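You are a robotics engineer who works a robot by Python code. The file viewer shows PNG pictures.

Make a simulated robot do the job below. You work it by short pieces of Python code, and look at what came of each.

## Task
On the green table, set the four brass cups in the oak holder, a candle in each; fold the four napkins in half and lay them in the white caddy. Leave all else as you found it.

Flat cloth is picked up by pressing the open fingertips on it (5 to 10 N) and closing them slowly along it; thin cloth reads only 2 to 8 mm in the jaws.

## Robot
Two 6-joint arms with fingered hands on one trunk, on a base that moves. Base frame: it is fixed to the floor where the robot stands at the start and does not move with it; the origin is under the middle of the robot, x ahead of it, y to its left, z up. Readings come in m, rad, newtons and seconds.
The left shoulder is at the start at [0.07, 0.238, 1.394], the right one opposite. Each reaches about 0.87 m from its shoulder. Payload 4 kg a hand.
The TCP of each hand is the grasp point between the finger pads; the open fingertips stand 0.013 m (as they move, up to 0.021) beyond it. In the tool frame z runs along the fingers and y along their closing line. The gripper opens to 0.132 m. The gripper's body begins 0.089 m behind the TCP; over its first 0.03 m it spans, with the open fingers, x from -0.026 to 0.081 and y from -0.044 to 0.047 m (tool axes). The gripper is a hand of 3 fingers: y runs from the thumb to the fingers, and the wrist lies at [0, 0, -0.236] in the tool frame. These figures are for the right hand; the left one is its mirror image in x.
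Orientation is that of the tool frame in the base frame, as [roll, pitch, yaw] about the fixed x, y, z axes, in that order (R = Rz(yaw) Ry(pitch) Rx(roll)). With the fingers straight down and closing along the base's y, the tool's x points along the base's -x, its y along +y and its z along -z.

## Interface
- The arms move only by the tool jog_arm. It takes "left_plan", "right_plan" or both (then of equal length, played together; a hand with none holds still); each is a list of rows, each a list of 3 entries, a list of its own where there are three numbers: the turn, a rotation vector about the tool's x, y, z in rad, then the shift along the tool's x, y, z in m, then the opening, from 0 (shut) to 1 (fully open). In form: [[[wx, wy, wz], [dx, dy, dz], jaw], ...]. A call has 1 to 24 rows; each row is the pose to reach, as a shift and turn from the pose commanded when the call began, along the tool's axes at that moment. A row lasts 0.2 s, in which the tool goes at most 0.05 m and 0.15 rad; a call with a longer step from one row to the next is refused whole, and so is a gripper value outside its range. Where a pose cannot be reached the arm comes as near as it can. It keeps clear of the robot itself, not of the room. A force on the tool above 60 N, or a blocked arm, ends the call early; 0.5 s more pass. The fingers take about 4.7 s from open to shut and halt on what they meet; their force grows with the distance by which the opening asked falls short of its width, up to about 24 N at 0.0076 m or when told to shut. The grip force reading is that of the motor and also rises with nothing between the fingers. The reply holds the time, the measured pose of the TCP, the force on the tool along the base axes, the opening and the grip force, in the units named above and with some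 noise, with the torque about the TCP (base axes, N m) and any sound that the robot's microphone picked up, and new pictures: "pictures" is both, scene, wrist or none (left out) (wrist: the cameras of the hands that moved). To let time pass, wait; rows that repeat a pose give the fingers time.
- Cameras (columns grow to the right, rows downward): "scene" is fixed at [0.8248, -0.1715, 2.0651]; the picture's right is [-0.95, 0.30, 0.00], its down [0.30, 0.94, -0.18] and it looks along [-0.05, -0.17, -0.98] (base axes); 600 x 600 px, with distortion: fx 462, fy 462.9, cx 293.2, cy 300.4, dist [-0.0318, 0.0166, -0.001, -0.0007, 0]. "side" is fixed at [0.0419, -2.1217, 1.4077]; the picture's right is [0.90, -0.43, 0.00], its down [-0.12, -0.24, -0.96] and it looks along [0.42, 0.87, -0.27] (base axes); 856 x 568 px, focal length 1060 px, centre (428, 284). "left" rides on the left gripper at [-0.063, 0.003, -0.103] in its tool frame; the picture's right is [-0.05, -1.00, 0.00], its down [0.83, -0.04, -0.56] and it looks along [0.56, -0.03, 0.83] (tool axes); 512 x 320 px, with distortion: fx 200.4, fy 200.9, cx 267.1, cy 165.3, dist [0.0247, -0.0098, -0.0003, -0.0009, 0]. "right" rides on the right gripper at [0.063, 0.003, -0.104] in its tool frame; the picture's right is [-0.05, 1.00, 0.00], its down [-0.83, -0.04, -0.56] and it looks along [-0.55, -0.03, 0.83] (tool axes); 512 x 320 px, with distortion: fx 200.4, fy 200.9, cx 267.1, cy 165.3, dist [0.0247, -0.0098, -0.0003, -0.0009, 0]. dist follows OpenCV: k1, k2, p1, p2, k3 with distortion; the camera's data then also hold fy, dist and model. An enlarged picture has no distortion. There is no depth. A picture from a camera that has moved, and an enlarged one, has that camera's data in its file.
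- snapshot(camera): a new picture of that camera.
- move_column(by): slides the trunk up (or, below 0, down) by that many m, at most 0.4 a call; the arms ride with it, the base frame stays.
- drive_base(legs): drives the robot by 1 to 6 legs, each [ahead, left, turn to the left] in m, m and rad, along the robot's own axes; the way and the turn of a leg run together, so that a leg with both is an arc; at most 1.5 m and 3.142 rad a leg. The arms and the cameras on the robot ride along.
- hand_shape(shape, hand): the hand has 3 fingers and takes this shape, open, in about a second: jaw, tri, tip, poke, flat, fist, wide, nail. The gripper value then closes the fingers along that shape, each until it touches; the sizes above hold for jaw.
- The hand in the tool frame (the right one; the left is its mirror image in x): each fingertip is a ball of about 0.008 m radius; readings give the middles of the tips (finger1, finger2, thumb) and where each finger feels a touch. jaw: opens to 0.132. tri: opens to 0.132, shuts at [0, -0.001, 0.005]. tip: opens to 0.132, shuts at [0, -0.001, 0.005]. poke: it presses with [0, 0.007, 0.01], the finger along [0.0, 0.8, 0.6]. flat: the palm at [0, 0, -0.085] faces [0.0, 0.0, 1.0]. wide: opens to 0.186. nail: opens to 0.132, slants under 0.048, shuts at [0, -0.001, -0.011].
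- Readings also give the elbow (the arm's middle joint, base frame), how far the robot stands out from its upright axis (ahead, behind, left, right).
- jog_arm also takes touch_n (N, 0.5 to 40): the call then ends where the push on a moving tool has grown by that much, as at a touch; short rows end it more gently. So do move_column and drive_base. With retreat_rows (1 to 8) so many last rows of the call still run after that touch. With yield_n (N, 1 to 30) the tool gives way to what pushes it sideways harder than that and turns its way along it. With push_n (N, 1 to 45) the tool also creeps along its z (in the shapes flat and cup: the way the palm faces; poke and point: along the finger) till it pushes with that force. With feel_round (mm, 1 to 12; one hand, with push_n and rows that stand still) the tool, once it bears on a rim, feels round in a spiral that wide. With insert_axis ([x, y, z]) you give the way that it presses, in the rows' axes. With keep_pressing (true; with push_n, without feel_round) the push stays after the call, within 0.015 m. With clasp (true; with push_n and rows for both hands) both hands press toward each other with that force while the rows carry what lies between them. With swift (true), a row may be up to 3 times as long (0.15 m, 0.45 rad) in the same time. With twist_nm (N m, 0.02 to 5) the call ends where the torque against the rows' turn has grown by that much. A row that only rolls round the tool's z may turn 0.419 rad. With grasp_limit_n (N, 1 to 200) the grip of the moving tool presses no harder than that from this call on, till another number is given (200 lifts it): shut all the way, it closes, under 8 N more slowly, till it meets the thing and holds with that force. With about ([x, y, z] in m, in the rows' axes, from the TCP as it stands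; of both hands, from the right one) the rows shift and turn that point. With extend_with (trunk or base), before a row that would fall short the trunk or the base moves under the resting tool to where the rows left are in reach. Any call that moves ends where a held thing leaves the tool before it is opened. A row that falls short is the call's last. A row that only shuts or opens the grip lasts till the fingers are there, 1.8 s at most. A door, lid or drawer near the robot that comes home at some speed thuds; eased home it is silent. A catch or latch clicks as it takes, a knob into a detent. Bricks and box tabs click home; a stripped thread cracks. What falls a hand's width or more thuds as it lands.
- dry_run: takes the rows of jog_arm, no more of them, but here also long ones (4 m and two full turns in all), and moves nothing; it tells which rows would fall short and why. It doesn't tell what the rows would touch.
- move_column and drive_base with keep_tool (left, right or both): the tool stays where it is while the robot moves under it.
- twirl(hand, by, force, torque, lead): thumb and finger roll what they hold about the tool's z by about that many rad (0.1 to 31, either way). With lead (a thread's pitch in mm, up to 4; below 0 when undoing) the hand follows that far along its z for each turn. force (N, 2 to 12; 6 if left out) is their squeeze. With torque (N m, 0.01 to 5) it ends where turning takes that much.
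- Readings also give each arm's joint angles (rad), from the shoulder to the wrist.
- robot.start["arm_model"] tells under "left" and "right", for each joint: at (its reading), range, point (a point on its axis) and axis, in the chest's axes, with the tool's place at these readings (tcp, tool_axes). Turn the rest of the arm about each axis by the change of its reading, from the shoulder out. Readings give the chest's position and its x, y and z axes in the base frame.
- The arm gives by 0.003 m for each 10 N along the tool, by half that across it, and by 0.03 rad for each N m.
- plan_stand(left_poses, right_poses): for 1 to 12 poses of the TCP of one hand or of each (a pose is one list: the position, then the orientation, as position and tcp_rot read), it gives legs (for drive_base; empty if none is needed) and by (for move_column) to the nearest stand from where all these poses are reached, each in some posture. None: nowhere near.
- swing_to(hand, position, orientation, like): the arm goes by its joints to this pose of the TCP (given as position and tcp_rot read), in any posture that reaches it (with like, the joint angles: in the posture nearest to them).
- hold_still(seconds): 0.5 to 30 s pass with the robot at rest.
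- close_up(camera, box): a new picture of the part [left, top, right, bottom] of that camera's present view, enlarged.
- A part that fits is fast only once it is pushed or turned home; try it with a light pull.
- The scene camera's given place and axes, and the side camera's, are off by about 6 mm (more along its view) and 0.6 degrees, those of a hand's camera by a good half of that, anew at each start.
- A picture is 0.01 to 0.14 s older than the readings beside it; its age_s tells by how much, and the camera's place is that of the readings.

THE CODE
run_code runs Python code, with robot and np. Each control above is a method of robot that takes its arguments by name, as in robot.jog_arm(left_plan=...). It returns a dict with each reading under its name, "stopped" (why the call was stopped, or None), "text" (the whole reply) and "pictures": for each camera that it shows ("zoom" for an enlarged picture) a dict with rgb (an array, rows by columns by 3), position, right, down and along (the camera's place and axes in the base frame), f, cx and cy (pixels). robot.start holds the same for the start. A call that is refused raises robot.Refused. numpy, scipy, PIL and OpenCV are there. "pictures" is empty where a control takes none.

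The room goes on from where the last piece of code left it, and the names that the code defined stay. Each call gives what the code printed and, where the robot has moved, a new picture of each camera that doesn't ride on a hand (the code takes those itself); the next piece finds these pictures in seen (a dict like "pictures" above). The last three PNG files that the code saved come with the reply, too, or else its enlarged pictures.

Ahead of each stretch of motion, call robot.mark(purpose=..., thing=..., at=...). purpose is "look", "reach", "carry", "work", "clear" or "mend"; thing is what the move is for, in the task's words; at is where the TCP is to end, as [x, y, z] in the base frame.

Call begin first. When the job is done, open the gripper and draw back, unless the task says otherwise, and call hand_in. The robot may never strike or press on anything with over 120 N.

Request:
begin()

```text
The code runs in /workdir/runs/start0.
time_s: 0.0
left_position: [0.5445, 0.2373, 0.9214]
left_tcp_rot: [3.14, 0.0, 3.142]
left_wrist_force: [0.0, 0.0, 0.0]
left_moment: [0.0, 0.0, 0.0]
left_gripper_width: 0.1319
left_gripper_force: 0.0
left_shape: jaw
left_fingertips: [[-0.0121, 0.0736, 0.0044], [0.0114, 0.0736, 0.0052], [0.0004, -0.0748, 0.0046]]
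left_joint angles: [0.422, 0.002, 0.0, 1.386, 0.002, -1.806, 1.571]
left_elbow: [0.229, 0.238, 1.114]
right_position: [0.3462, -0.3853, 1.0422]
right_tcp_rot: [3.142, -0.002, -3.14]
right_wrist_force: [0.0, 0.0, 0.0]
right_moment: [0.0, 0.0, 0.0]
right_gripper_width: 0.1319
right_gripper_force: 0.0
right_shape: jaw
right_fingertips: [[0.0121, 0.0736, 0.0044], [-0.0116, 0.0737, 0.004], [0.0002, -0.0745, 0.004]]
right_joint angles: [-0.323, 1.426, 0.0, 2.241, 1.257, -1.407, -0.901]
right_elbow: [0.084, -0.555, 1.341]
trunk travel left (down, up): [-0.84, 0.1]
robot x, y, heading: [-0.0002, 0.0005, 0.001]
stands out: [0.63, 0.24, 0.32, 0.63]
chest position: [0.003, -0.0013, 1.3937]
chest axes: [[1.0, 0.0, -0.0021], [0.0, 1.0, 0.0009], [0.0021, -0.0009, 1.0]]
at 0 s; pictures: scene, side
```

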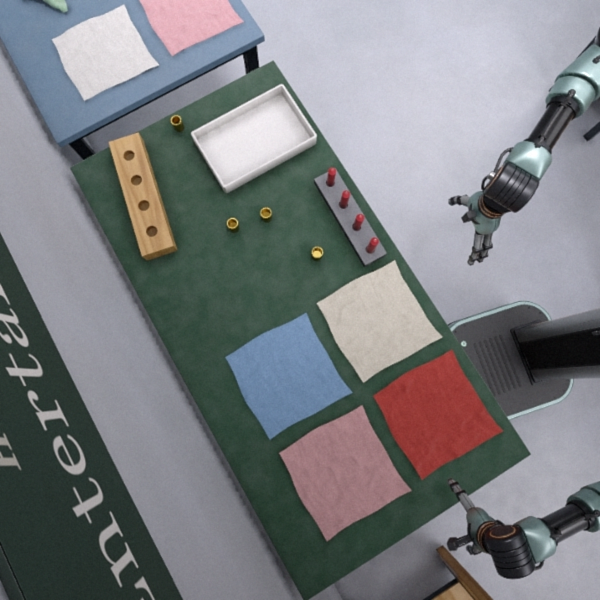

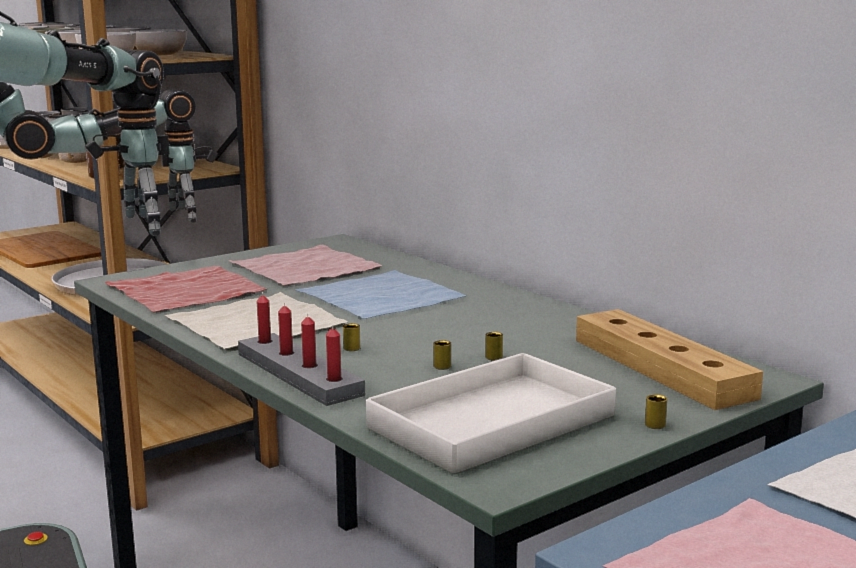

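```python
import json
s=robot.start
print(s.keys())
for k,v in s['pictures'].items():
    print(k,{a:(b if a!='rgb' else b.shape) for a,b in v.items()})
print(s['arm_model'])
from PIL import Image
def save(p,name): Image.fromarray(p['rgb'] if isinstance(p,dict) else p).save(name)
z1=robot.close_up(camera='scene',box=[90,70,390,290])
print(z1.keys()); 
for k,v in z1['pictures'].items():
    print(k,{a:(b if a!='rgb' else b.shape) for a,b in v.items()})
z2=robot.close_up(camera='side',box=[220,270,520,480])
z3=robot.close_up(camera='side',box=[520,270,820,480])
save(z1['pictures']['zoom'],'z1.png');save(z2['pictures']['zoom'],'z2.png');save(z3['pictures']['zoom'],'z3.png')
```

```text
dict_keys(['stopped', 'text', 'time_s', 'left_position', 'left_tcp_rot', 'left_wrist_force', 'left_moment', 'left_gripper_width', 'left_gripper_force', 'left_shape', 'left_fingertips', 'left_joint angles', 'left_elbow', 'right_position', 'right_tcp_rot', 'right_wrist_force', 'right_moment', 'right_gripper_width', 'right_gripper_force', 'right_shape', 'right_fingertips', 'right_joint angles', 'right_elbow', 'trunk travel left (down, up)', 'robot x, y, heading', 'stands out', 'chest position', 'chest axes', 'pictures', 'arm_model'])
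scene {'position': array([ 0.8248, -0.1715,  2.0651]), 'right': array([-0.9525,  0.3044,  0.    ]), 'down': array([ 0.2996,  0.9374, -0.1775]), 'along': array([-0.054 , -0.1691, -0.9841]), 'f': 462.0, 'cx': 293.2, 'cy': 300.4, 'fy': 462.9, 'dist': array([-0.0318,  0.0166, -0.001 , -0.0007,  0.    ]), 'model': 'radial', 'age_s': 0.029, 'rgb': (600, 600, 3)}
right {'position': array([ 0.2833, -0.3818,  1.1457]), 'right': array([5.080e-02, 9.987e-01, 3.000e-04]), 'down': array([ 0.8313, -0.0424,  0.5542]), 'along': array([ 0.5535, -0.0279, -0.8324]), 'f': 200.4, 'cx': 267.1, 'cy': 165.3, 'fy': 200.9, 'dist': array([ 0.0247, -0.0098, -0.0003, -0.0009,  0.    ]), 'model': 'radial', 'age_s': 0.033, 'rgb': (320, 512, 3)}
left {'position': array([0.6083, 0.2415, 1.0255]), 'right': array([ 5.280e-02, -9.986e-01, -2.000e-04]), 'down': array([-0.8305, -0.044 ,  0.5553]), 'along': array([-0.5546, -0.0291, -0.8316]), 'f': 200.4, 'cx': 267.1, 'cy': 165.3, 'fy': 200.9, 'dist': array([ 0.0247, -0.0098, -0.0003, -0.0009,  0.    ]), 'model': 'radial', 'age_s': 0.047, 'rgb': (320, 512, 3)}
side {'position': array([ 0.0419, -2.1217,  1.4077]), 'right': array([ 0.9019, -0.432 ,  0.    ]), 'down': array([-0.1171, -0.2445, -0.9625]), 'along': array([ 0.4159,  0.8681, -0.2711]), 'f': 1059.9, 'cx': 428.0, 'cy': 284.0, 'age_s': 0.025, 'rgb': (568, 856, 3)}
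{'left': {'at': [0.42202, 0.00122, 0.0, 1.38614, 0.00122, -1.80676, 1.57097], 'range': [[-1.15192, 2.96706], [-0.40143, 2.56563], [0.0, 0.0], [0.03491, 2.51327], [-2.86234, 2.86234], [-2.00713, 2.00713], [-3.00197, 3.00197]], 'point': [[0.067, 0.1692, 0.0004], [0.067, 0.239, 0.0004], [0.1066, 0.239, -0.0873], [0.2262, 0.2391, -0.2795], [0.3314, 0.2392, -0.2846], [0.5398, 0.2393, -0.2337], [0.54, 0.2392, -0.2887]], 'axis': [[0.0, -1.0, 0.0009], [0.9114, 0.0004, 0.4115], [0.0, 0.0, 0.0], [0.0005, -1.0, -0.0002], [-0.9715, -0.0005, -0.2372], [0.0002, -1.0, 0.001], [-0.0035, 0.001, 1.0]], 'slides': [False, False, False, False, False, False, False], 'tcp': [0.5406, 0.2391, -0.4701], 'tool_axes': [[-1.0, -0.0004, -0.0035], [-0.0004, 1.0, -0.001], [0.0035, -0.001, -1.0]]}, 'right': {'at': [-0.32219, 1.42506, 0.0, 2.24048, 1.25664, -1.40674, -0.89972], 'range': [[-1.15192, 2.96706], [-0.40143, 2.56563], [0.0, 0.0], [0.03491, 2.51327], [-2.86234, 2.86234], [-2.00713, 2.00713], [-3.00197, 3.00197]], 'point': [[0.067, -0.1666, 0.0007], [0.067, -0.2364, 0.0008], [0.0626, -0.3315, -0.0124], [0.0808, -0.5535, -0.0525], [0.1753, -0.5148, -0.0779], [0.3411, -0.3831, -0.1126], [0.3412, -0.3831, -0.1676]], 'axis': [[0.0, -1.0, 0.0009], [-0.9492, 0.0003, 0.3147], [0.0, 0.0, 0.0], [0.3113, -0.1443, 0.9393], [0.7725, 0.614, -0.1618], [0.6225, -0.7826, 0.0025], [0.0028, -0.001, -1.0]], 'slides': [False, False, False, False, False, False, False], 'tcp': [0.3417, -0.3833, -0.3489], 'tool_axes': [[-1.0, -0.0009, -0.0028], [-0.0009, 1.0, -0.001], [0.0028, -0.001, -1.0]]}}
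dict_keys(['stopped', 'text', '1.98 times; it has an f, cx and cy of its own', 'pictures'])
zoom {'position': array([ 0.8248, -0.1715,  2.0651]), 'right': array([-0.9525,  0.3044,  0.    ]), 'down': array([ 0.2996,  0.9374, -0.1775]), 'along': array([-0.054 , -0.1691, -0.9841]), 'f': 916.4, 'cx': 406.3, 'cy': 540.1, 'age_s': 0.029, 'rgb': (600, 600, 3)}
at 0 s; pictures: z1.png, z2.png, z3.png
```

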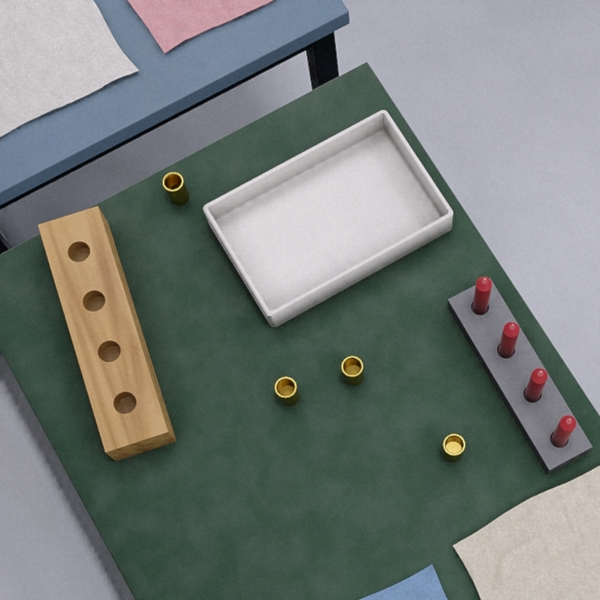

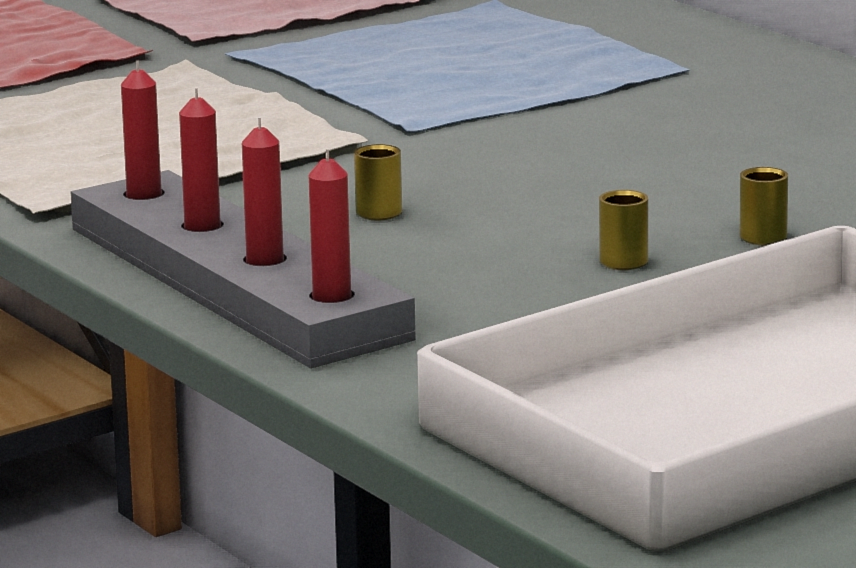

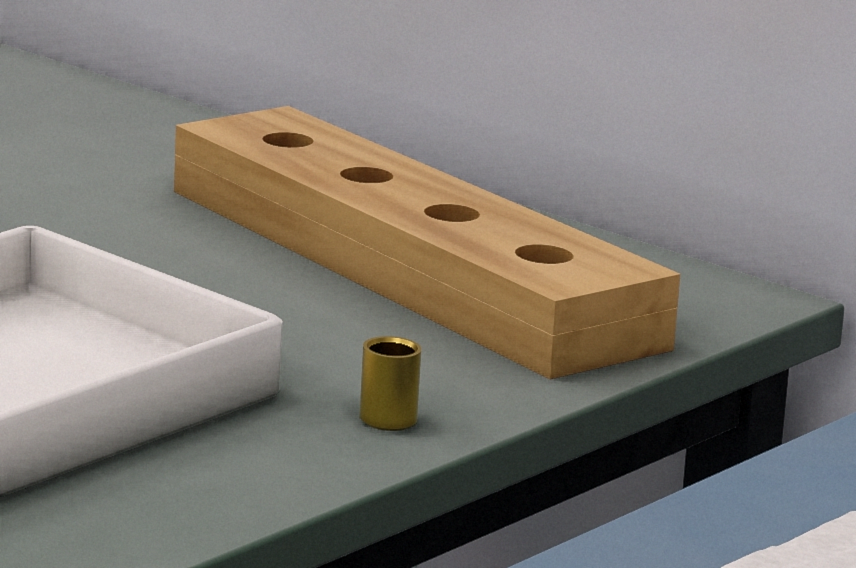

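```python
import cv2
from scipy.spatial.transform import Rotation as Rot
def ray(p,u,v):
    if 'dist' in p and p['dist'] is not None:
        K=np.array([[p['f'],0,p['cx']],[0,p.get('fy',p['f']),p['cy']],[0,0,1.]])
        x,y=cv2.undistortPoints(np.array([[[u,v]]],float),K,np.array(p['dist'],float))[0,0]
    else:
        x=(u-p['cx'])/p['f'];y=(v-p['cy'])/p.get('fy',p['f'])
    d=x*np.array(p['right'])+y*np.array(p['down'])+np.array(p['along'])
    return np.array(p['position']),d/np.linalg.norm(d)
def onz(p,u,v,z):
    o,d=ray(p,u,v); return o+d*(z-o[2])/d[2]
def proj(p,X):
    X=np.atleast_2d(X)-np.array(p['position'])
    c=np.stack([X@p['right'],X@p['down'],X@p['along']],1)
    K=np.array([[p['f'],0,p['cx']],[0,p.get('fy',p['f']),p['cy']],[0,0,1.]])
    d=np.array(p['dist'],float) if p.get('dist') is not None else np.zeros(5)
    return cv2.projectPoints(c,np.zeros(3),np.zeros(3),K,d)[0][:,0]
def tri(*obs):
    A=np.zeros((3,3));b=np.zeros(3);rs=[]
    for p,u,v in obs:
        o,d=ray(p,u,v);M=np.eye(3)-np.outer(d,d);A+=M;b+=M@o;rs.append((o,M))
    X=np.linalg.solve(A,b)
    return X,[float(np.linalg.norm(M@(X-o))) for o,M in rs]
def zoom(cam,box,name=None):
    p=robot.close_up(camera=cam,box=box)['pictures']['zoom']
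    if name: save(p,name)
    return p
np.set_printoptions(precision=4,suppress=True)
S0=s['pictures']['scene'];D0=s['pictures']['side']
Z1,Z2,Z3=[z['pictures']['zoom'] for z in (z1,z2,z3)]
pts={'cupA':((Z1,173.5,181.5),(Z3,392,345)),'cupB':((Z1,286,387),(Z2,764,173)),'cupC':((Z1,352,366),(Z2,624,196)),'cupD':((Z1,454,444),(Z2,378,150)),
'h1':((Z1,79,251),(Z3,544,254)),'h2':((Z1,94,300),(Z3,452,213)),'h3':((Z1,109,351),(Z3,366,175)),'h4':((Z1,125,402),(Z3,288,140)),
'c1':((Z1,484,280),(Z2,328,158)),'c2':((Z1,512,326),(Z2,260,126)),'c3':((Z1,540,373),(Z2,197,97)),'c4':((Z1,569,420),(Z2,138,69)),
'tabcorner_near':((S0,274,62),(D0,494,517)),'tabcorner_far':((S0,71,167),(D0,823,382)),'tabL':((S0,530,454),(D0,75,281)),
'caddy_nr':((Z1,385,111),(Z2,657,468)),'caddy_nl':((Z1,453,214),(Z2,420,348)),'caddy_fr':((Z1,204,208),(Z3,281,318)),'caddy_fl':((Z1,270,318),(Z3,30,227))}
for k,o in pts.items(): print(k,*tri(*o))
save(s['pictures']['left'],'l.png');save(s['pictures']['right'],'r.png')
zoom('scene',[210,240,520,550],'z1.png')
```

```text
cupA [ 0.9278 -0.9973  0.8443] [0.010301461651033178, 0.010301461651032962]
cupB [ 0.861  -0.6446  0.844 ] [0.010560594697773299, 0.010560594697773389]
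cupC [ 0.7641 -0.6453  0.8443] [0.010314081717569862, 0.010314081717570048]
cupD [ 0.6641 -0.4934  0.8444] [0.010682101852701457, 0.01068210185270139]
h1 [ 1.0846 -0.9311  0.8477] [0.00978011417909233, 0.009780114179092378]
h2 [ 1.0828 -0.8516  0.8476] [0.009896929221272383, 0.00989692922127258]
h3 [ 1.0816 -0.7707  0.8473] [0.009695159077965056, 0.00969515907796522]
h4 [ 1.0796 -0.6914  0.8472] [0.010156855863421441, 0.010156855863420924]
c1 [ 0.5619 -0.6815  0.9093] [0.009738736597533399, 0.009738736597533569]
c2 [ 0.5476 -0.6075  0.9093] [0.010012103914414176, 0.010012103914414297]
c3 [ 0.5337 -0.5336  0.9088] [0.010069698478870277, 0.0100696984788702]
c4 [ 0.5193 -0.4606  0.9092] [0.010356143522454401, 0.010356143522454413]
tabcorner_near [ 0.5939 -1.1252  0.7981] [0.011325471322305035, 0.011325471322304994]
tabcorner_far [ 1.2682 -0.9769  0.8023] [0.010955248772917559, 0.010955248772917299]
tabL [0.2957 0.1923 0.8005] [0.012157055378561848, 0.012157055378561751]
caddy_nr [ 0.601  -1.0092  0.8454] [0.010457764450148108, 0.010457764450147755]
caddy_nl [ 0.5579 -0.8204  0.8461] [0.010775643206688099, 0.010775643206688243]
caddy_fr [ 0.8968 -0.9421  0.8455] [0.010307199103771649, 0.010307199103771696]
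caddy_fl [ 0.8538 -0.7506  0.8432] [0.010806946602324879, 0.010806946602324759]
at 0 s; pictures: l.png, r.png, z1.png
```

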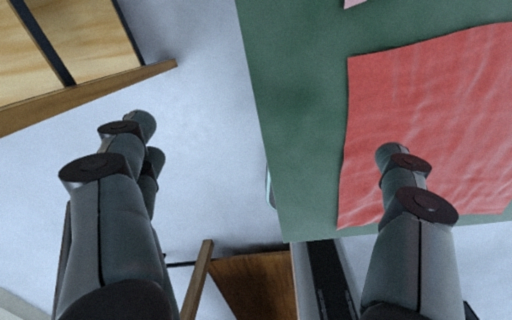

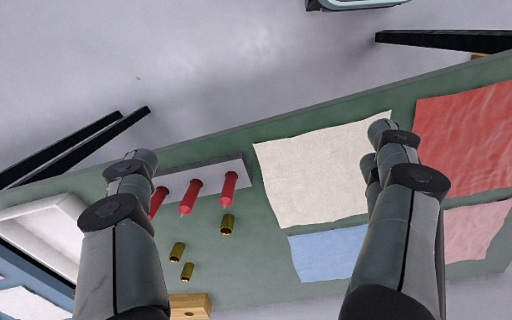

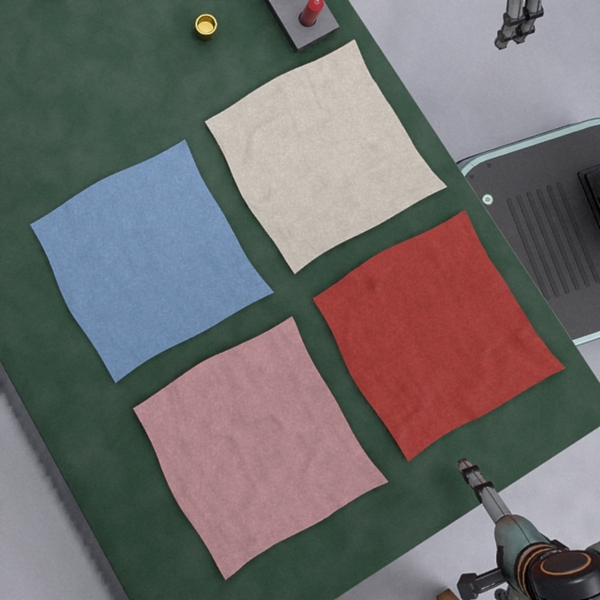

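```python
ZB=zoom('scene',[400,230,600,430],'z1.png')
ZH=zoom('scene',[420,170,540,290],'z2.png')
ZS=zoom('side',[80,130,260,250],'z3.png')
for side in ('left','right'):
    R=Rot.from_euler('xyz',s[side+'_tcp_rot']).as_matrix()
    tips=np.array(s[side+'_position'])+np.array(s[side+'_fingertips'])@R.T
    print(side,tips,'\n',proj(ZH,tips),'\n',proj(ZS,tips),'\n',proj(S0,tips))
print(proj(ZB,np.array([[0,0,0.],[0,0,0.3],[0,0,0.8],[0.3,0,0.3],[0,0,1.0]])))
```

```text
left [[0.5566 0.3109 0.9171]
 [0.5331 0.3109 0.9163]
 [0.5441 0.1625 0.9167]] 
 [[ 234.4975 1876.3184]
 [ 280.5242 1859.2284]
 [ 144.4018 1549.3171]] 
 [[452.09   355.804 ]
 [404.0086 361.5653]
 [497.2857 416.6668]] 
 [[465.8229 547.8518]
 [475.0518 544.3681]
 [448.321  482.6914]]
right [[ 0.334  -0.3117  1.0378]
 [ 0.3577 -0.3116  1.0381]
 [ 0.3461 -0.4598  1.0382]] 
 [[283.7555 441.9644]
 [236.9265 456.9899]
 [145.3092 163.7561]] 
 [[198.44   391.1545]
 [265.7076 384.2446]
 [316.1538 469.4176]] 
 [[477.1255 258.6022]
 [467.7271 261.6417]
 [449.165  202.0817]]
[[240.6816 396.6796]
 [334.2553 386.7229]
 [587.6165 359.7641]
 [116.8781 458.642 ]
 [754.5931 341.997 ]]
at 0 s; pictures: z1.png, z2.png, z3.png
```

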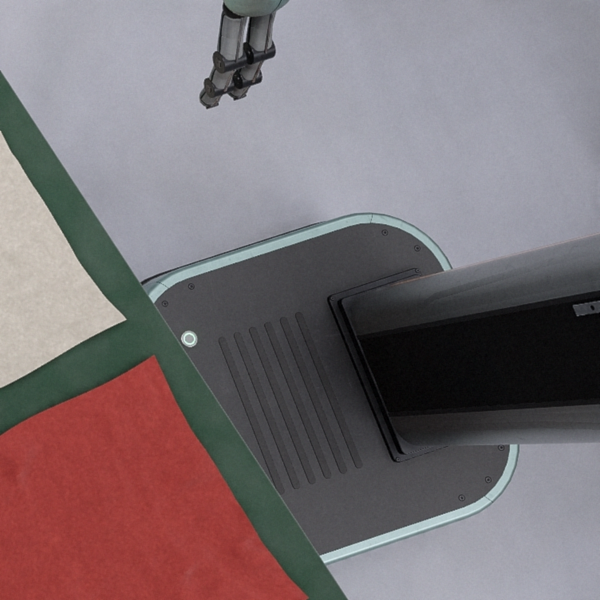

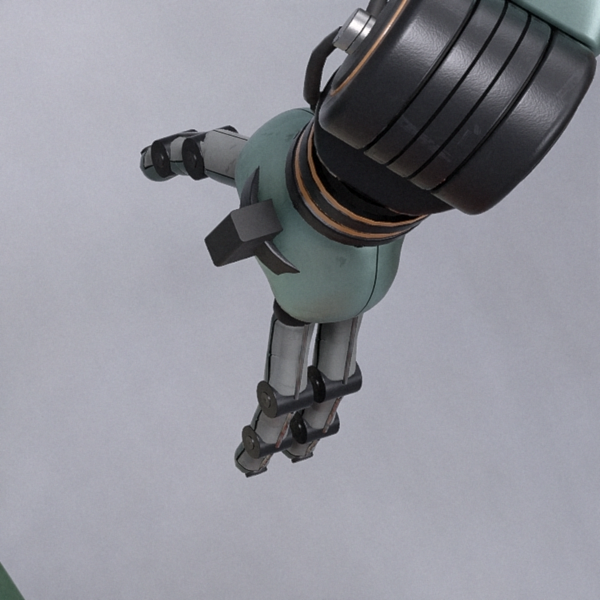

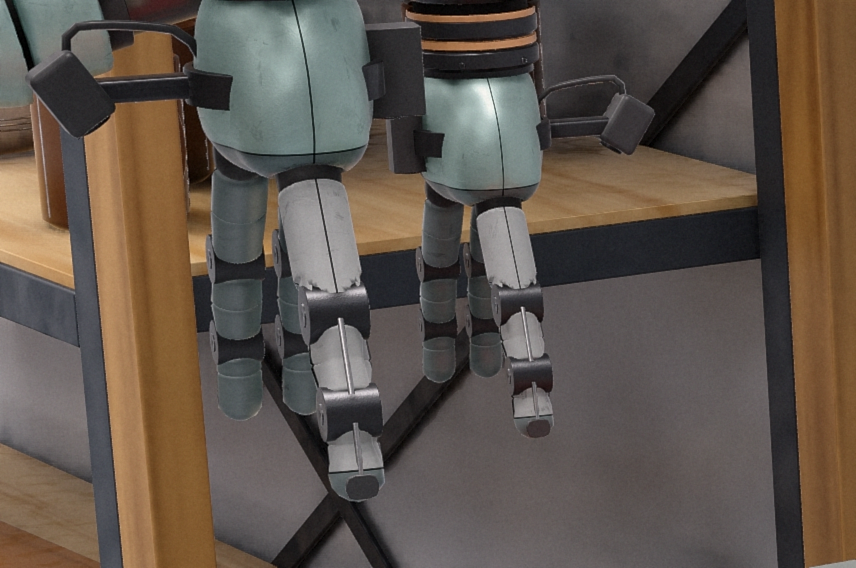

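```python
ZN=zoom('scene',[210,240,520,550])
ZN2=zoom('side',[60,200,500,400],'z1.png')
ZL=zoom('scene',[420,460,540,580],'z2.png')
r=robot.close_up(camera='right',box=[120,120,320,320]); ZR=r['pictures']['zoom']; save(ZR,'z3.png')
print({a:(b if a!='rgb' else b.shape) for a,b in ZR.items()})
AM=s['arm_model']
def fk(side,q,full=False):
    m=AM[side];R=np.eye(3);t=np.zeros(3);P=[];A=[]
    for i in range(7):
        a=np.array(m['axis'][i]);p=np.array(m['point'][i])
        P.append(R@p+t);A.append(R@a)
        if i==2: continue
        Ri=Rot.from_rotvec(a/np.linalg.norm(a)*(q[i]-m['at'][i])).as_matrix()
        t=t+R@(p-Ri@p);R=R@Ri
    pos=R@np.array(m['tcp'])+t;Rt=R@np.array(m['tool_axes']).T
    return (pos,Rt,np.array(P),np.array(A)) if full else (pos,Rt)
def ik(side,pos,Rt,q0,it=60):
    q=np.array(q0,float);rg=np.array(AM[side]['range'])
    for _ in range(it):
        p,R,P,A=fk(side,q,True)
        e=np.r_[pos-p,0.3*Rot.from_matrix(Rt@R.T).as_rotvec()]
        if np.linalg.norm(e)<2e-4: break
        J=np.vstack([np.cross(A,p-P).T,0.3*A.T])
        dq=J.T@np.linalg.solve(J@J.T+1e-4*np.eye(6),e)
        m=np.abs(dq).max()
        if m>0.3: dq*=0.3/m
        q=np.clip(q+dq,rg[:,0],rg[:,1])
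    return q,np.linalg.norm(e)
print(fk('right',s['right_joint angles']))
```

```text
{'position': array([ 0.2833, -0.3818,  1.1457]), 'right': array([0.0508, 0.9987, 0.0003]), 'down': array([ 0.8313, -0.0424,  0.5542]), 'along': array([ 0.5535, -0.0279, -0.8324]), 'f': 324.2, 'cx': 330.7, 'cy': 72.9, 'age_s': 0.033, 'rgb': (320, 512, 3)}
(array([ 0.3413, -0.3833, -0.3489]), array([[-1.    , -0.0029,  0.0016],
       [-0.0029,  1.    , -0.0016],
       [-0.0016, -0.0016, -1.    ]]))
at 0 s; pictures: z1.png, z2.png, z3.png
```

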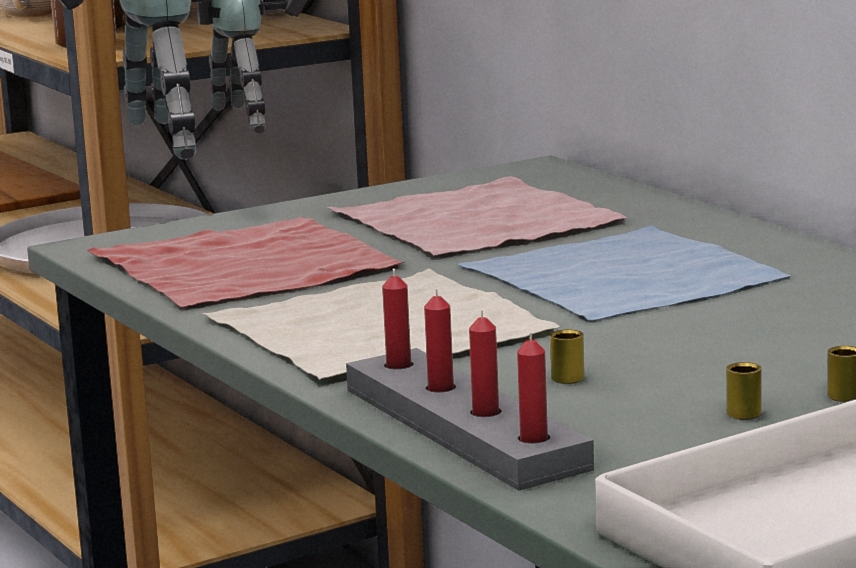

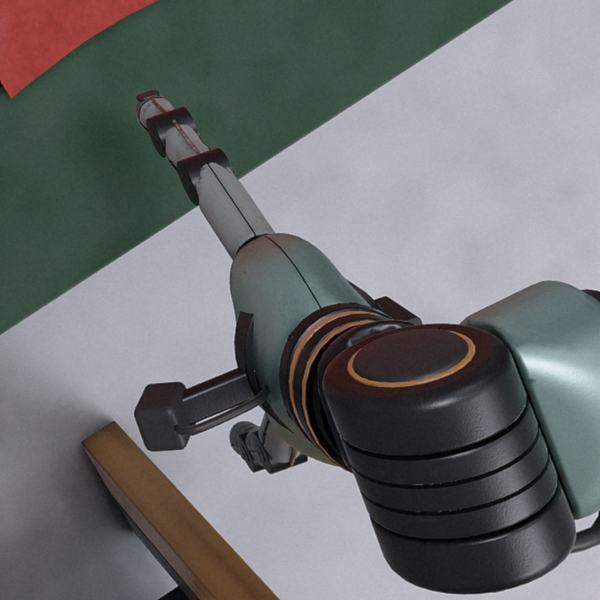

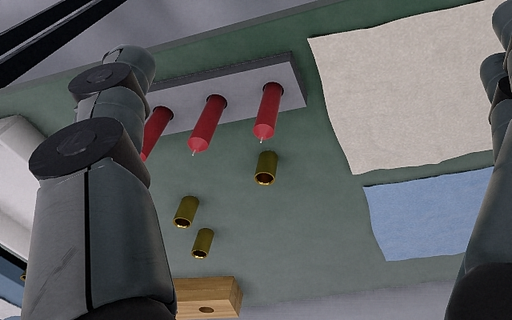

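```python
from scipy.optimize import least_squares
CAMS=['scene','side','left','right']
OFF={c:np.zeros(6) for c in CAMS}
def corr(p,cam,off=None):
    o=OFF[cam] if off is None else off
    B=np.stack([p['right'],p['down'],p['along']],1).astype(float)
    U,_,Vt=np.linalg.svd(B);B=U@Vt
    B2=B@Rot.from_rotvec(o[:3]).as_matrix()
    q={k:v for k,v in p.items()}
    q['position']=np.array(p['position'])+B@o[3:];q['right'],q['down'],q['along']=B2.T
    return q
OBS=[]  # name, cam, pic, u, v, sigma_px
KNOWN={} # name -> (xyz, sigma)
def add(name,cam,p,u,v,sg=1.0): OBS.append((name,cam,p,u,v,sg))
def BA(verbose=True,extra=None):
    names=sorted({o[0] for o in OBS});idx={n:i for i,n in enumerate(names)}
    X0=[]
    for n in names:
        ob=[(corr(o[2],o[1]),o[3],o[4]) for o in OBS if o[0]==n]
        X0.append(KNOWN[n][0] if n in KNOWN else (tri(*ob)[0] if len(ob)>1 else onz(*ob[0],0.8)))
    pri={'scene':[.007]*3+[.004,.004,.007],'side':[.007]*3+[.004,.004,.007],'left':[.004]*3+[.002,.002,.004],'right':[.004]*3+[.002,.002,.004]}
    pics={}
    for o in OBS: pics.setdefault(id(o[2]),[]).append(o)
    def res(x,det=False):
        off={c:x[6*i:6*i+6] for i,c in enumerate(CAMS)};X=x[24:].reshape(-1,3);r=[];D=[]
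        for L in pics.values():
            c=L[0][1];pc=corr(L[0][2],c,off[c])
            e=proj(pc,np.array([X[idx[o[0]]] for o in L]))-np.array([o[3:5] for o in L])
            r.append((e/np.array([o[5] for o in L])[:,None]).ravel());D+=[(o[0],c,ee) for o,ee in zip(L,e)]
        for c in CAMS: r.append(off[c]/pri[c])
        for n,(k,sg) in KNOWN.items():
            if n in idx: r.append((X[idx[n]]-k)/sg)
        if extra: r.append(np.array(extra({n:X[idx[n]] for n in names})))
        return D if det else np.concatenate(r)
    x0=np.r_[np.concatenate([OFF[c] for c in CAMS]),np.ravel(X0)]
    so=least_squares(res,x0,loss='soft_l1',f_scale=2,x_scale=0.003)
    for i,c in enumerate(CAMS): OFF[c]=so.x[6*i:6*i+6].copy()
    PT={n:so.x[24:].reshape(-1,3)[idx[n]] for n in names}
    if verbose:
        for c in CAMS: print(c,OFF[c])
        for n,c,e in res(so.x,True):
            if np.abs(e).max()>2.5: print(' big',n,c,e)
    return PT
for k,o in pts.items():
    add(k,'scene',*o[0],1.2);add(k,'side',*o[1],1.5)
for side in ('left','right'):
    R=Rot.from_euler('xyz',s[side+'_tcp_rot']).as_matrix()
    tips=np.array(s[side+'_position'])+np.array(s[side+'_fingertips'])@R.T
    for i in range(3): KNOWN[f'{side}tip{i}']=(tips[i],0.001)
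add('righttip0','scene',ZH,298,446,4);add('righttip1','scene',ZH,251,460,4);add('righttip2','scene',ZH,158,165,4)
add('righttip0','side',ZS,240,398,3);add('righttip1','side',ZS,303,393,3);add('righttip2','side',ZS,356,475,3)
add('lefttip0','side',ZS,486,360,3);add('lefttip1','side',ZS,439,365,3);add('lefttip2','side',ZS,533,419,3)
add('lefttip2','scene',ZL,152,108,4);add('lefttip0','scene',ZL,244,436,5)
R0=s['pictures']['right'];L0=s['pictures']['left']
# napkin corners: n=near f=far, r=right l=left
nap={'cream_nr':((355,39),(319,380),(307,38)),'cream_fr':((205,121),(560,325),(353,175)),'cream_fl':((295,274),(429,268),None),'cream_nl':((447,187),(204,314),None),
'blue_nr':((186,139),(589,319),(363,186)),'blue_fr':((30,224),(791,275),(385,261)),'blue_fl':((116,383),(650,226),None),'blue_nl':((273,293),(459,265),None),
'red_nr':((466,210),(184,306),None),'red_fr':((313,298),(404,262),None),'red_fl':((408,461),(306,218),None),'red_nl':((565,369),(88,251),None),
'pink_nr':((293,316),(438,255),None),'pink_fr':((133,408),(628,217),None),'pink_fl':((225,580),(519,177),None),'pink_nl':((388,482),(328,208),None)}
for k,(a,b,c) in nap.items():
    add(k,'scene',ZN,*a,1.2);add(k,'side',ZN2,*b,2)
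    if c: add(k,'right',ZR,*c,1.0)
add('red_nl','left',L0,337,229,1);add('red_fl','left',L0,348,57,1);add('pink_nl','left',L0,344,9,1);add('tabL','left',L0,283,243,1.5)
add('red_nr','right',R0,416,99,1);add('cream_nl','right',R0,391,110,1)
add('cupD','right',ZR,265,179,1);add('cupC','right',ZR,183,222,1);add('cupB','right',ZR,200,254,1);add('h4','right',ZR,207,310,1)
add('c4','right',ZR,263,138,1.5);add('c3','right',ZR,195,151,1.5)
PT=BA()
for k,v in PT.items(): print(k,v)
```

```text
scene [ 0.001  -0.0066  0.0001 -0.0009  0.0003 -0.003 ]
side [-0.0008 -0.006   0.0027 -0.0008 -0.0017 -0.0072]
left [-0.0006 -0.0009  0.0001 -0.0011  0.0004  0.0019]
right [-0.0006  0.003   0.0038  0.0021 -0.0002 -0.0053]
 big righttip2 scene [3.0943 0.4995]
 big lefttip2 scene [4.4208 4.8445]
 big lefttip0 scene [2.854  1.7487]
 big red_nr side [-3.36    0.9361]
 big red_fl side [-3.8187 -0.2548]
 big pink_nr side [-3.1137 -0.2548]
 big pink_fl side [-4.3729 -0.1387]
blue_fl [ 0.9349 -0.0536  0.8055]
blue_fr [ 0.9874 -0.2999  0.8055]
blue_nl [ 0.6898 -0.1034  0.8035]
blue_nr [ 0.7393 -0.3482  0.8057]
c1 [ 0.5601 -0.6821  0.9098]
c2 [ 0.5455 -0.6081  0.9096]
c3 [ 0.5311 -0.5348  0.9093]
c4 [ 0.5166 -0.4609  0.9092]
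caddy_fl [ 0.8539 -0.7497  0.8446]
caddy_fr [ 0.8978 -0.941   0.8471]
caddy_nl [ 0.5572 -0.8215  0.8466]
caddy_nr [ 0.6014 -1.0101  0.8463]
cream_fl [ 0.6523 -0.119   0.8091]
cream_fr [ 0.7045 -0.3644  0.8098]
cream_nl [ 0.406  -0.1691  0.807 ]
cream_nr [ 0.4565 -0.4148  0.8084]
cupA [ 0.9293 -0.9962  0.846 ]
cupB [ 0.8605 -0.6434  0.8452]
cupC [ 0.7631 -0.6444  0.8448]
cupD [ 0.6622 -0.4932  0.8448]
h1 [ 1.0857 -0.9291  0.8497]
h2 [ 1.0836 -0.8495  0.8496]
h3 [ 1.0818 -0.7685  0.8492]
h4 [ 1.0799 -0.6888  0.8492]
lefttip0 [0.5564 0.3108 0.9171]
lefttip1 [0.5329 0.311  0.9165]
lefttip2 [0.5443 0.1619 0.9168]
pink_fl [0.8736 0.2293 0.8077]
pink_fr [ 0.9228 -0.0156  0.8084]
pink_nl [0.6243 0.1788 0.8091]
pink_nr [ 0.6755 -0.0659  0.8071]
red_fl [0.5893 0.1635 0.804 ]
red_fr [ 0.6383 -0.0798  0.8071]
red_nl [0.3414 0.1145 0.8073]
red_nr [ 0.3916 -0.1307  0.8052]
righttip0 [ 0.3344 -0.3116  1.0376]
righttip1 [ 0.3575 -0.3115  1.0377]
righttip2 [ 0.3463 -0.4599  1.0383]
tabL [0.2893 0.1952 0.7979]
tabcorner_far [ 1.2702 -0.9746  0.8046]
tabcorner_near [ 0.5952 -1.1265  0.7988]
at 0 s; pictures: none, as the robot has not moved
```

```python
O=PT['tabcorner_near'][:2];e=PT['tabL'][:2]-O;TY=e/np.linalg.norm(e);TX=np.array([TY[1],-TY[0]]);TA=np.arctan2(TX[1],TX[0])
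print(TA,np.degrees(TA))
def toT(p): d=np.array(p[:2])-O; return np.array([d@TX,d@TY])
def frT(a,b): return O+a*TX+b*TY
for k in PT:
    if 'tip' not in k: print(k,toT(PT[k]))
def Rz(a): return Rot.from_euler('z',a).as_matrix()
RD=np.diag([-1.,1,-1])
def down(yaw): return Rz(yaw)@RD
def ikw(side,base,cz,pos,R,q0):
    B=Rz(base[2]);c=np.array([base[0],base[1],cz])+B@np.array([0.003,-0.0013,0])
    return ik(side,B.T@(np.array(pos)-c),B.T@R,q0)
tg=[(k,0.84) for k in ('cupA','cupB','cupC','cupD')]+[(k,0.865) for k in('h1','h4')]+[('h1',0.98),('c1',0.89),('c4',0.89),('c1',0.99),('c4',0.99)]
for cz in (1.394,1.32):
  for th in (15,30,45):
    for bx in (-0.22,-0.17):
      for by in (0.36,0.44):
        b=np.r_[frT(bx,by),TA+np.radians(th)];B=Rz(b[2])
        sh=np.r_[b[:2],cz]+B@np.array([0.07,-0.238,0])
        d=[np.linalg.norm(np.r_[PT[k][:2],z+0.236]-sh) for k,z in tg]
        out=[ikw('right',b,cz,np.r_[PT[k][:2],z],down(TA),[0.4,0.6,0,1.5,0.7,-1.6,-1.3]) for k,z in tg]
        Q=np.array([o[0] for o in out])
        print(cz,th,bx,by,'d %.2f %.2f'%(min(d),max(d)),'err %.3f'%max(o[1] for o in out),'q1',Q[:,1].min().round(2),'q3',Q[:,3].min().round(2),Q[:,3].max().round(2),'q5',Q[:,5].min().round(2))
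```

```text
0.22745236923810022 13.03206079759438
blue_fl [0.5729 0.9686]
blue_fr [0.5684 0.7168]
blue_nl [0.3229 0.9754]
blue_nr [0.3158 0.7257]
c1 [0.0659 0.4409]
c2 [0.0684 0.5162]
c3 [0.071  0.5909]
c4 [0.0735 0.6662]
caddy_fl [0.337  0.3087]
caddy_fr [0.3366 0.1125]
caddy_nl [0.0318 0.3057]
caddy_nr [0.0323 0.112 ]
cream_fl [0.2828 0.9687]
cream_fr [0.2783 0.7178]
cream_nl [0.0315 0.9754]
cream_nr [0.0253 0.7247]
cupA [0.3548 0.0516]
cupB [0.3674 0.4108]
cupC [0.2722 0.4318]
cupD [0.208  0.6019]
h1 [0.5224 0.0818]
h2 [0.5382 0.1598]
h3 [0.5548 0.239 ]
h4 [0.5709 0.3171]
pink_fl [0.5769 1.2581]
pink_fr [0.5696 1.0084]
pink_nl [0.3226 1.2651]
pink_nr [0.3174 1.0152]
red_fl [0.2851 1.2581]
red_fr [0.2779 1.01  ]
red_nl [0.0325 1.2663]
red_nr [0.0261 1.0161]
tabL [0.     1.3566]
tabcorner_far [ 0.6919 -0.0042]
tabcorner_near [0. 0.]
1.394 15 -0.22 0.36 d 0.37 0.74 err 0.965 q1 -0.4 q3 0.15 2.51 q5 -1.52
1.394 15 -0.22 0.44 d 0.31 0.73 err 0.917 q1 -0.4 q3 0.33 2.51 q5 -1.6
1.394 15 -0.17 0.36 d 0.35 0.70 err 0.997 q1 -0.4 q3 0.25 2.51 q5 -1.72
1.394 15 -0.17 0.44 d 0.29 0.68 err 0.831 q1 -0.4 q3 0.33 2.51 q5 -1.65
1.394 30 -0.22 0.36 d 0.32 0.69 err 0.748 q1 -0.4 q3 0.28 2.51 q5 -1.64
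1.394 30 -0.22 0.44 d 0.26 0.68 err 0.851 q1 -0.4 q3 0.33 2.51 q5 -1.67
1.394 30 -0.17 0.36 d 0.31 0.65 err 0.919 q1 -0.4 q3 0.32 2.51 q5 -1.66
1.394 30 -0.17 0.44 d 0.25 0.63 err 0.742 q1 -0.4 q3 0.39 2.51 q5 -1.68
1.394 45 -0.22 0.36 d 0.27 0.65 err 0.706 q1 -0.4 q3 0.33 2.51 q5 -1.65
1.394 45 -0.22 0.44 d 0.22 0.65 err 0.748 q1 -0.4 q3 0.28 2.51 q5 -1.86
1.394 45 -0.17 0.36 d 0.26 0.60 err 0.688 q1 -0.4 q3 0.84 2.51 q5 -1.67
1.394 45 -0.17 0.44 d 0.21 0.61 err 0.686 q1 -0.4 q3 0.82 2.51 q5 -1.63
1.32 15 -0.22 0.36 d 0.35 0.72 err 0.907 q1 -0.4 q3 0.33 2.51 q5 -1.73
1.32 15 -0.22 0.44 d 0.28 0.70 err 0.868 q1 -0.4 q3 0.19 2.51 q5 -1.82
1.32 15 -0.17 0.36 d 0.33 0.67 err 0.939 q1 -0.4 q3 0.47 2.51 q5 -1.91
1.32 15 -0.17 0.44 d 0.26 0.66 err 0.901 q1 -0.4 q3 0.41 2.51 q5 -1.84
1.32 30 -0.22 0.36 d 0.29 0.66 err 0.739 q1 -0.4 q3 0.33 2.51 q5 -1.86
1.32 30 -0.22 0.44 d 0.22 0.65 err 0.766 q1 -0.4 q3 0.33 2.51 q5 -1.9
1.32 30 -0.17 0.36 d 0.27 0.62 err 0.829 q1 -0.4 q3 0.72 2.51 q5 -1.85
1.32 30 -0.17 0.44 d 0.20 0.60 err 0.815 q1 -0.4 q3 0.84 2.51 q5 -1.91
1.32 45 -0.22 0.36 d 0.23 0.62 err 0.756 q1 -0.4 q3 0.69 2.51 q5 -1.87
1.32 45 -0.22 0.44 d 0.17 0.62 err 0.635 q1 -0.4 q3 0.71 2.51 q5 -2.01
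1.32 45 -0.17 0.36 d 0.22 0.57 err 0.804 q1 -0.4 q3 1.11 2.51 q5 -1.9
1.32 45 -0.17 0.44 d 0.15 0.57 err 0.703 q1 -0.4 q3 0.89 2.51 q5 -1.83
at 0 s; pictures: none, as the robot has not moved
```

```python
def ik_all(side,pos,Rt,n=12,seed=0):
    rg=np.array(AM[side]['range']);rs=np.random.RandomState(seed);sols=[]
    best=(None,9)
    for i in range(n):
        q0=rg[:,0]+(rg[:,1]-rg[:,0])*(0.15+0.7*rs.rand(7))
        q,e=ik(side,pos,Rt,q0,40)
        if e<best[1]: best=(q,e)
        if e<1e-3 and not any(np.abs(q-x).max()<0.05 for x in sols): sols.append(q)
    return sols,best
def tochest(base,cz,pos,R):
    B=Rz(base[2]);c=np.array([base[0],base[1],cz])+B@np.array([0.003,-0.0013,0])
    return B.T@(np.array(pos)-c),B.T@R
b=np.r_[frT(-0.2,0.36),TA+np.radians(40)]
for k,z in tg:
    p,R=tochest(b,1.394,np.r_[PT[k][:2],z],down(TA))
    so,be=ik_all('right',p,R,20)
    print(k,z,p.round(2),be[1].round(3))
    for q in so: print('    ',q.round(2),fk('right',q,True)[2][3].round(2))
```

```text
cupA 0.84 [ 0.22 -0.59 -0.55] 0.0
     [-0.86  1.32  0.    1.52  1.38 -0.7  -0.95] [ 0.03 -0.55 -0.07]
cupB 0.84 [ 0.46 -0.32 -0.55] 0.0
     [ 0.16  0.23  0.    1.44  0.23 -1.61 -0.9 ] [ 0.15 -0.31 -0.3 ]
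cupC 0.84 [ 0.4  -0.25 -0.55] 0.0
     [-0.03  0.03  0.    1.7   0.04 -1.67 -0.87] [ 0.09 -0.25 -0.32]
cupD 0.84 [ 0.47 -0.08 -0.55] 0.0
     [ 0.19 -0.39  0.    1.35  2.76  1.55  2.35] [ 0.15 -0.11 -0.28]
     [ 0.19 -0.39  0.    1.35 -0.39 -1.55 -0.79] [ 0.15 -0.11 -0.28]
h1 0.865 [ 0.37 -0.68 -0.53] 0.0
     [ 0.22  0.89  0.    0.79 -2.23  1.29  1.66] [ 0.14 -0.49 -0.19]
     [ 0.22  0.89  0.    0.79  0.91 -1.29 -1.48] [ 0.14 -0.49 -0.19]
h4 0.865 [ 0.56 -0.53 -0.53] 0.004
h1 0.98 [ 0.37 -0.68 -0.41] 0.0
     [-0.02  1.2   0.    1.17 -1.91  1.41  1.89] [ 0.09 -0.53 -0.12]
     [-1.04  1.94  0.    1.17  2.4  -0.77 -1.43] [ 0.18 -0.53  0.03]
     [-0.02  1.2   0.    1.17  1.23 -1.41 -1.25] [ 0.09 -0.53 -0.12]
c1 0.89 [ 0.25 -0.11 -0.5 ] 0.242
c4 0.89 [ 0.4   0.06 -0.5 ] 0.314
c1 0.99 [ 0.25 -0.11 -0.4 ] 0.285
c4 0.99 [ 0.4   0.06 -0.4 ] 0.303
at 0 s; pictures: none, as the robot has not moved
```

```python
import itertools,time
rgR=np.array(AM['right']['range'])
def margin(side,q):
    rg=np.array(AM[side]['range']);m=np.minimum(q-rg[:,0],rg[:,1]-q);m[2]=9;m[3]=min(m[3],(q[3]-0.35)*0.7);return m.min(),m.argmin()
tg=[('cupA',0.84),('cupD',0.84),('cupD',0.93),('h1',0.865),('h4',0.865),('h1',0.97),('c1',0.89),('c4',0.89),('c1',0.97),('c4',0.97)]
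t0=time.time();res=[]
for cz,th,bx,by in itertools.product((1.394,),(50,60,70,80),(-0.28,-0.24,-0.2,-0.16),(0.25,0.3,0.35,0.4,0.45)):
    b=np.r_[frT(bx,by),TA+np.radians(th)];mm=(9,0,0)
    for k,z in tg:
        q,e=ikw('right',b,cz,np.r_[PT[k][:2],z],down(TA+0.3),[0.1,0.6,0,1.5,0.7,-1.5,-0.9])
        m=(-e-0.0,-1,k) if e>1e-3 else (*margin('right',q),k)
        if m[0]<mm[0]: mm=m
        if mm[0]<0: break
    res.append((mm,cz,th,bx,by))
res.sort(key=lambda r:-r[0][0])
for r in res[:14]: print(r)
print(time.time()-t0)
```

```text
((np.float64(-0.009490395493169585), -1, 'cupA'), 1.394, 50, -0.2, 0.25)
((np.float64(-0.021776498221005854), -1, 'cupA'), 1.394, 50, -0.24, 0.3)
((np.float64(-0.021890846829193438), -1, 'h1'), 1.394, 50, -0.28, 0.25)
((np.float64(-0.029213454392033395), -1, 'cupA'), 1.394, 60, -0.28, 0.25)
((np.float64(-0.037730918836368664), -1, 'h1'), 1.394, 50, -0.28, 0.3)
((np.float64(-0.044634518138125426), -1, 'h4'), 1.394, 50, -0.24, 0.25)
((np.float64(-0.06160218690233878), -1, 'h1'), 1.394, 50, -0.28, 0.35)
((np.float64(-0.09387802975764116), -1, 'cupA'), 1.394, 50, -0.2, 0.3)
((np.float64(-0.09452810967794327), -1, 'h1'), 1.394, 50, -0.28, 0.4)
((np.float64(-0.10784305512238121), -1, 'cupA'), 1.394, 60, -0.24, 0.25)
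((np.float64(-0.1153068720885225), -1, 'cupA'), 1.394, 50, -0.24, 0.4)
((np.float64(-0.1175595074370386), -1, 'cupA'), 1.394, 50, -0.24, 0.35)
((np.float64(-0.12038847358069016), -1, 'cupA'), 1.394, 50, -0.16, 0.25)
((np.float64(-0.12042837369333186), -1, 'h1'), 1.394, 50, -0.28, 0.45)
1.2631759643554688
at 0 s; pictures: none, as the robot has not moved
```

```python
def search(tg,czs,ths,bxs,bys,side='right',yaw=TA+0.3,top=8):
    res=[]
    g=[0.1,0.6,0,1.5,0.7,-1.5,-0.9] if side=='right' else [0.1,0.6,0,1.5,-0.7,-1.5,1.5]
    for cz,th,bx,by in itertools.product(czs,ths,bxs,bys):
        b=np.r_[frT(bx,by),TA+np.radians(th)];mm=(9,0,0)
        for k,z in tg:
            q,e=ikw(side,b,cz,np.r_[PT[k][:2],z],down(yaw),g)
            m=(-e,-1,k) if e>1e-3 else (*margin(side,q),k)
            if m[0]<mm[0]: mm=m
            if mm[0]<-0.05: break
        res.append(((round(float(mm[0]),3),int(mm[1]),mm[2]),cz,th,bx,by))
    res.sort(key=lambda r:-r[0][0])
    for r in res[:top]: print(r)
    return res
tg1=[('cupA',0.84),('cupD',0.84),('cupD',0.93),('h1',0.865),('h4',0.865),('h1',0.95)]
tg2=[('h1',0.90),('h4',0.90),('h1',0.97),('c1',0.89),('c4',0.89),('c1',0.96),('c4',0.96)]
r1=search(tg1,(1.394,1.33),(20,30,40,50),(-0.24,-0.2,-0.16),(0.3,0.35,0.4,0.45,0.5,0.55))
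print()
r2=search(tg2,(1.394,1.33),(30,40,50,60,70,80,90),(-0.28,-0.24,-0.2,-0.16),(0.3,0.35,0.4,0.45,0.5,0.55),top=14)
```

```text
((-0.008, 3, 'h1'), 1.394, 40, -0.2, 0.45)
((-0.034, -1, 'h4'), 1.394, 50, -0.24, 0.3)
((-0.037, -1, 'cupA'), 1.33, 40, -0.24, 0.35)
((-0.038, -1, 'cupA'), 1.33, 40, -0.24, 0.45)
((-0.04, -1, 'cupD'), 1.33, 40, -0.24, 0.3)
((-0.042, -1, 'h1'), 1.394, 40, -0.2, 0.5)
((-0.042, -1, 'cupA'), 1.33, 40, -0.24, 0.4)
((-0.043, -1, 'h1'), 1.33, 30, -0.2, 0.55)

((-0.043, -1, 'h4'), 1.394, 60, -0.28, 0.35)
((-0.049, -1, 'c4'), 1.394, 60, -0.24, 0.3)
((-0.05, -1, 'h4'), 1.394, 30, -0.24, 0.45)
((-0.051, -1, 'h1'), 1.394, 60, -0.28, 0.4)
((-0.051, -1, 'h4'), 1.33, 40, -0.28, 0.35)
((-0.051, -1, 'h1'), 1.33, 50, -0.2, 0.4)
((-0.052, -1, 'h1'), 1.394, 70, -0.28, 0.35)
((-0.052, -1, 'h1'), 1.33, 60, -0.28, 0.45)
((-0.053, -1, 'h4'), 1.394, 30, -0.24, 0.4)
((-0.054, -1, 'h1'), 1.394, 80, -0.28, 0.3)
((-0.054, -1, 'h1'), 1.33, 50, -0.28, 0.45)
((-0.054, -1, 'h1'), 1.33, 50, -0.24, 0.55)
((-0.056, -1, 'c1'), 1.33, 50, -0.24, 0.5)
((-0.057, -1, 'h1'), 1.394, 30, -0.28, 0.35)
at 0 s; pictures: none, as the robot has not moved
```

```python
def rv(a,t): 
    a=np.asarray(a);K=np.array([[0,-a[2],a[1]],[a[2],0,-a[0]],[-a[1],a[0],0]]);return np.eye(3)+np.sin(t)*K+(1-np.cos(t))*K@K
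def sp1(a,u,v):
    u=u-a*(a@u);v=v-a*(a@v);return np.arctan2(a@np.cross(u,v),u@v)
def sp2(a1,a2,u,v):  # R(a1,t1)R(a2,t2)u=v
    c=a1@a2;al=(c*(a2@u)-a1@v)/(c*c-1);be=(c*(a1@v)-a2@u)/(c*c-1);n=np.cross(a1,a2)
    g=(u@u-al*al-be*be-2*al*be*c)/(n@n)
    if g<0: return []
    return [(sp1(a1,z,v),sp1(a2,u,z)) for z in (al*a1+be*a2+sg*np.sqrt(g)*n for sg in (1,-1))]
def wrap(a): return (a+np.pi)%(2*np.pi)-np.pi
def aik(side,pos,Rt):
    m=AM[side];P=np.array(m['point']);A=np.array(m['axis']);A[2]=[1,0,0];A/=np.linalg.norm(A,axis=1)[:,None];at=np.array(m['at'])
    T0=np.array(m['tool_axes']).T;S=P[1];W0=P[5];W=pos+Rt@T0.T@(W0-np.array(m['tcp']))
    d=np.linalg.norm(W-S);u=W0-P[3];v=S-P[3];a=A[3];h=a@(u-v);u=u-a*(a@u);v=v-a*(a@v)
    cs=(u@u+v@v-(d*d-h*h))/(2*np.linalg.norm(u)*np.linalg.norm(v))
    if abs(cs)>1: return []
    out=[]
    for sg in(1,-1):
        t3=wrap(sp1(a,u,v)+sg*np.arccos(cs));R3=rv(a,t3);w=P[3]+R3@(W0-P[3])-S
        for t0,t1 in sp2(A[0],A[1],w,W-S):
            Rw=(rv(A[0],t0)@rv(A[1],t1)@R3).T@Rt@T0.T
            for t4,t5 in sp2(A[4],A[5],A[6],Rw@A[6]):
                R6=(rv(A[4],t4)@rv(A[5],t5)).T@Rw;x=np.cross(A[6],[1,0.3,0]);t6=sp1(A[6],x,R6@x)
                out.append(wrap(at+np.array([t0,t1,0,t3,t4,t5,t6])))
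    return out
def best(side,base,cz,pos,R):
    so=[q for q in aik(side,*tochest(base,cz,pos,R)) if q[5]<0 and q[3]>0]
    if not so: return None,(-9,-1)
    q=max(so,key=lambda q:margin(side,q)[0]-(0.0 if q[1]<1.57 else 0.3));return q,margin(side,q)
print(best('right',[0,0,0],1.3937,s['right_position'],down(0)))
def search(tg,czs,ths,bxs,bys,side='right',yaw=TA+0.3,top=8):
    res=[]
    for cz,th,bx,by in itertools.product(czs,ths,bxs,bys):
        b=np.r_[frT(bx,by),TA+np.radians(th)];mm=(9,0,0)
        for k,z in tg:
            q,m=best(side,b,cz,np.r_[PT[k][:2],z],down(yaw));m=(*m,k)
            if m[0]<mm[0]: mm=m
            if mm[0]<-0.1: break
        res.append(((round(float(mm[0]),3),int(mm[1]),mm[2]),cz,th,bx,by))
    res.sort(key=lambda r:-r[0][0])
    for r in res[:top]: print(r)
    return res
r1=search(tg1,(1.394,1.33),(20,30,40,50),(-0.24,-0.2,-0.16),(0.3,0.35,0.4,0.45,0.5,0.55))
print()
r2=search(tg2,(1.394,1.33),(30,40,50,60,70,80,90),(-0.28,-0.24,-0.2,-0.16),(0.3,0.35,0.4,0.45,0.5,0.55),top=14)
```

```text
(array([-0.2893,  1.3499,  0.    ,  2.2291,  1.2237, -1.4745, -0.9278]), (np.float64(0.28415934386621045), np.int64(3)))
((-0.013, 3, 'h1'), 1.394, 40, -0.2, 0.45)
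((-0.087, 3, 'h4'), 1.394, 40, -0.2, 0.4)
((-0.104, 1, 'cupD'), 1.394, 30, -0.2, 0.4)
((-0.104, 1, 'cupD'), 1.394, 30, -0.2, 0.5)
((-0.105, 5, 'cupD'), 1.33, 30, -0.24, 0.55)
((-0.106, 1, 'cupD'), 1.394, 20, -0.24, 0.45)
((-0.109, 1, 'cupD'), 1.394, 40, -0.16, 0.3)
((-0.112, 1, 'cupD'), 1.394, 30, -0.24, 0.4)

((-0.11, 1, 'c1'), 1.394, 40, -0.2, 0.45)
((-0.121, 0, 'h1'), 1.394, 90, -0.16, 0.3)
((-0.13, 1, 'c1'), 1.33, 30, -0.16, 0.55)
((-0.203, 0, 'h1'), 1.394, 70, -0.16, 0.45)
((-0.216, 0, 'h1'), 1.33, 70, -0.24, 0.4)
((-0.219, 0, 'h1'), 1.394, 80, -0.2, 0.35)
((-0.292, 0, 'h1'), 1.394, 80, -0.16, 0.4)
((-0.295, 1, 'c1'), 1.394, 30, -0.16, 0.5)
((-0.317, 1, 'c1'), 1.33, 40, -0.24, 0.4)
((-0.341, 1, 'c1'), 1.33, 30, -0.2, 0.5)
((-0.344, 1, 'c1'), 1.394, 40, -0.2, 0.4)
((-0.349, 0, 'h1'), 1.33, 80, -0.24, 0.35)
((-0.407, 0, 'h1'), 1.33, 70, -0.2, 0.45)
((-0.425, 0, 'h1'), 1.394, 60, -0.16, 0.45)
at 0 s; pictures: none, as the robot has not moved
```

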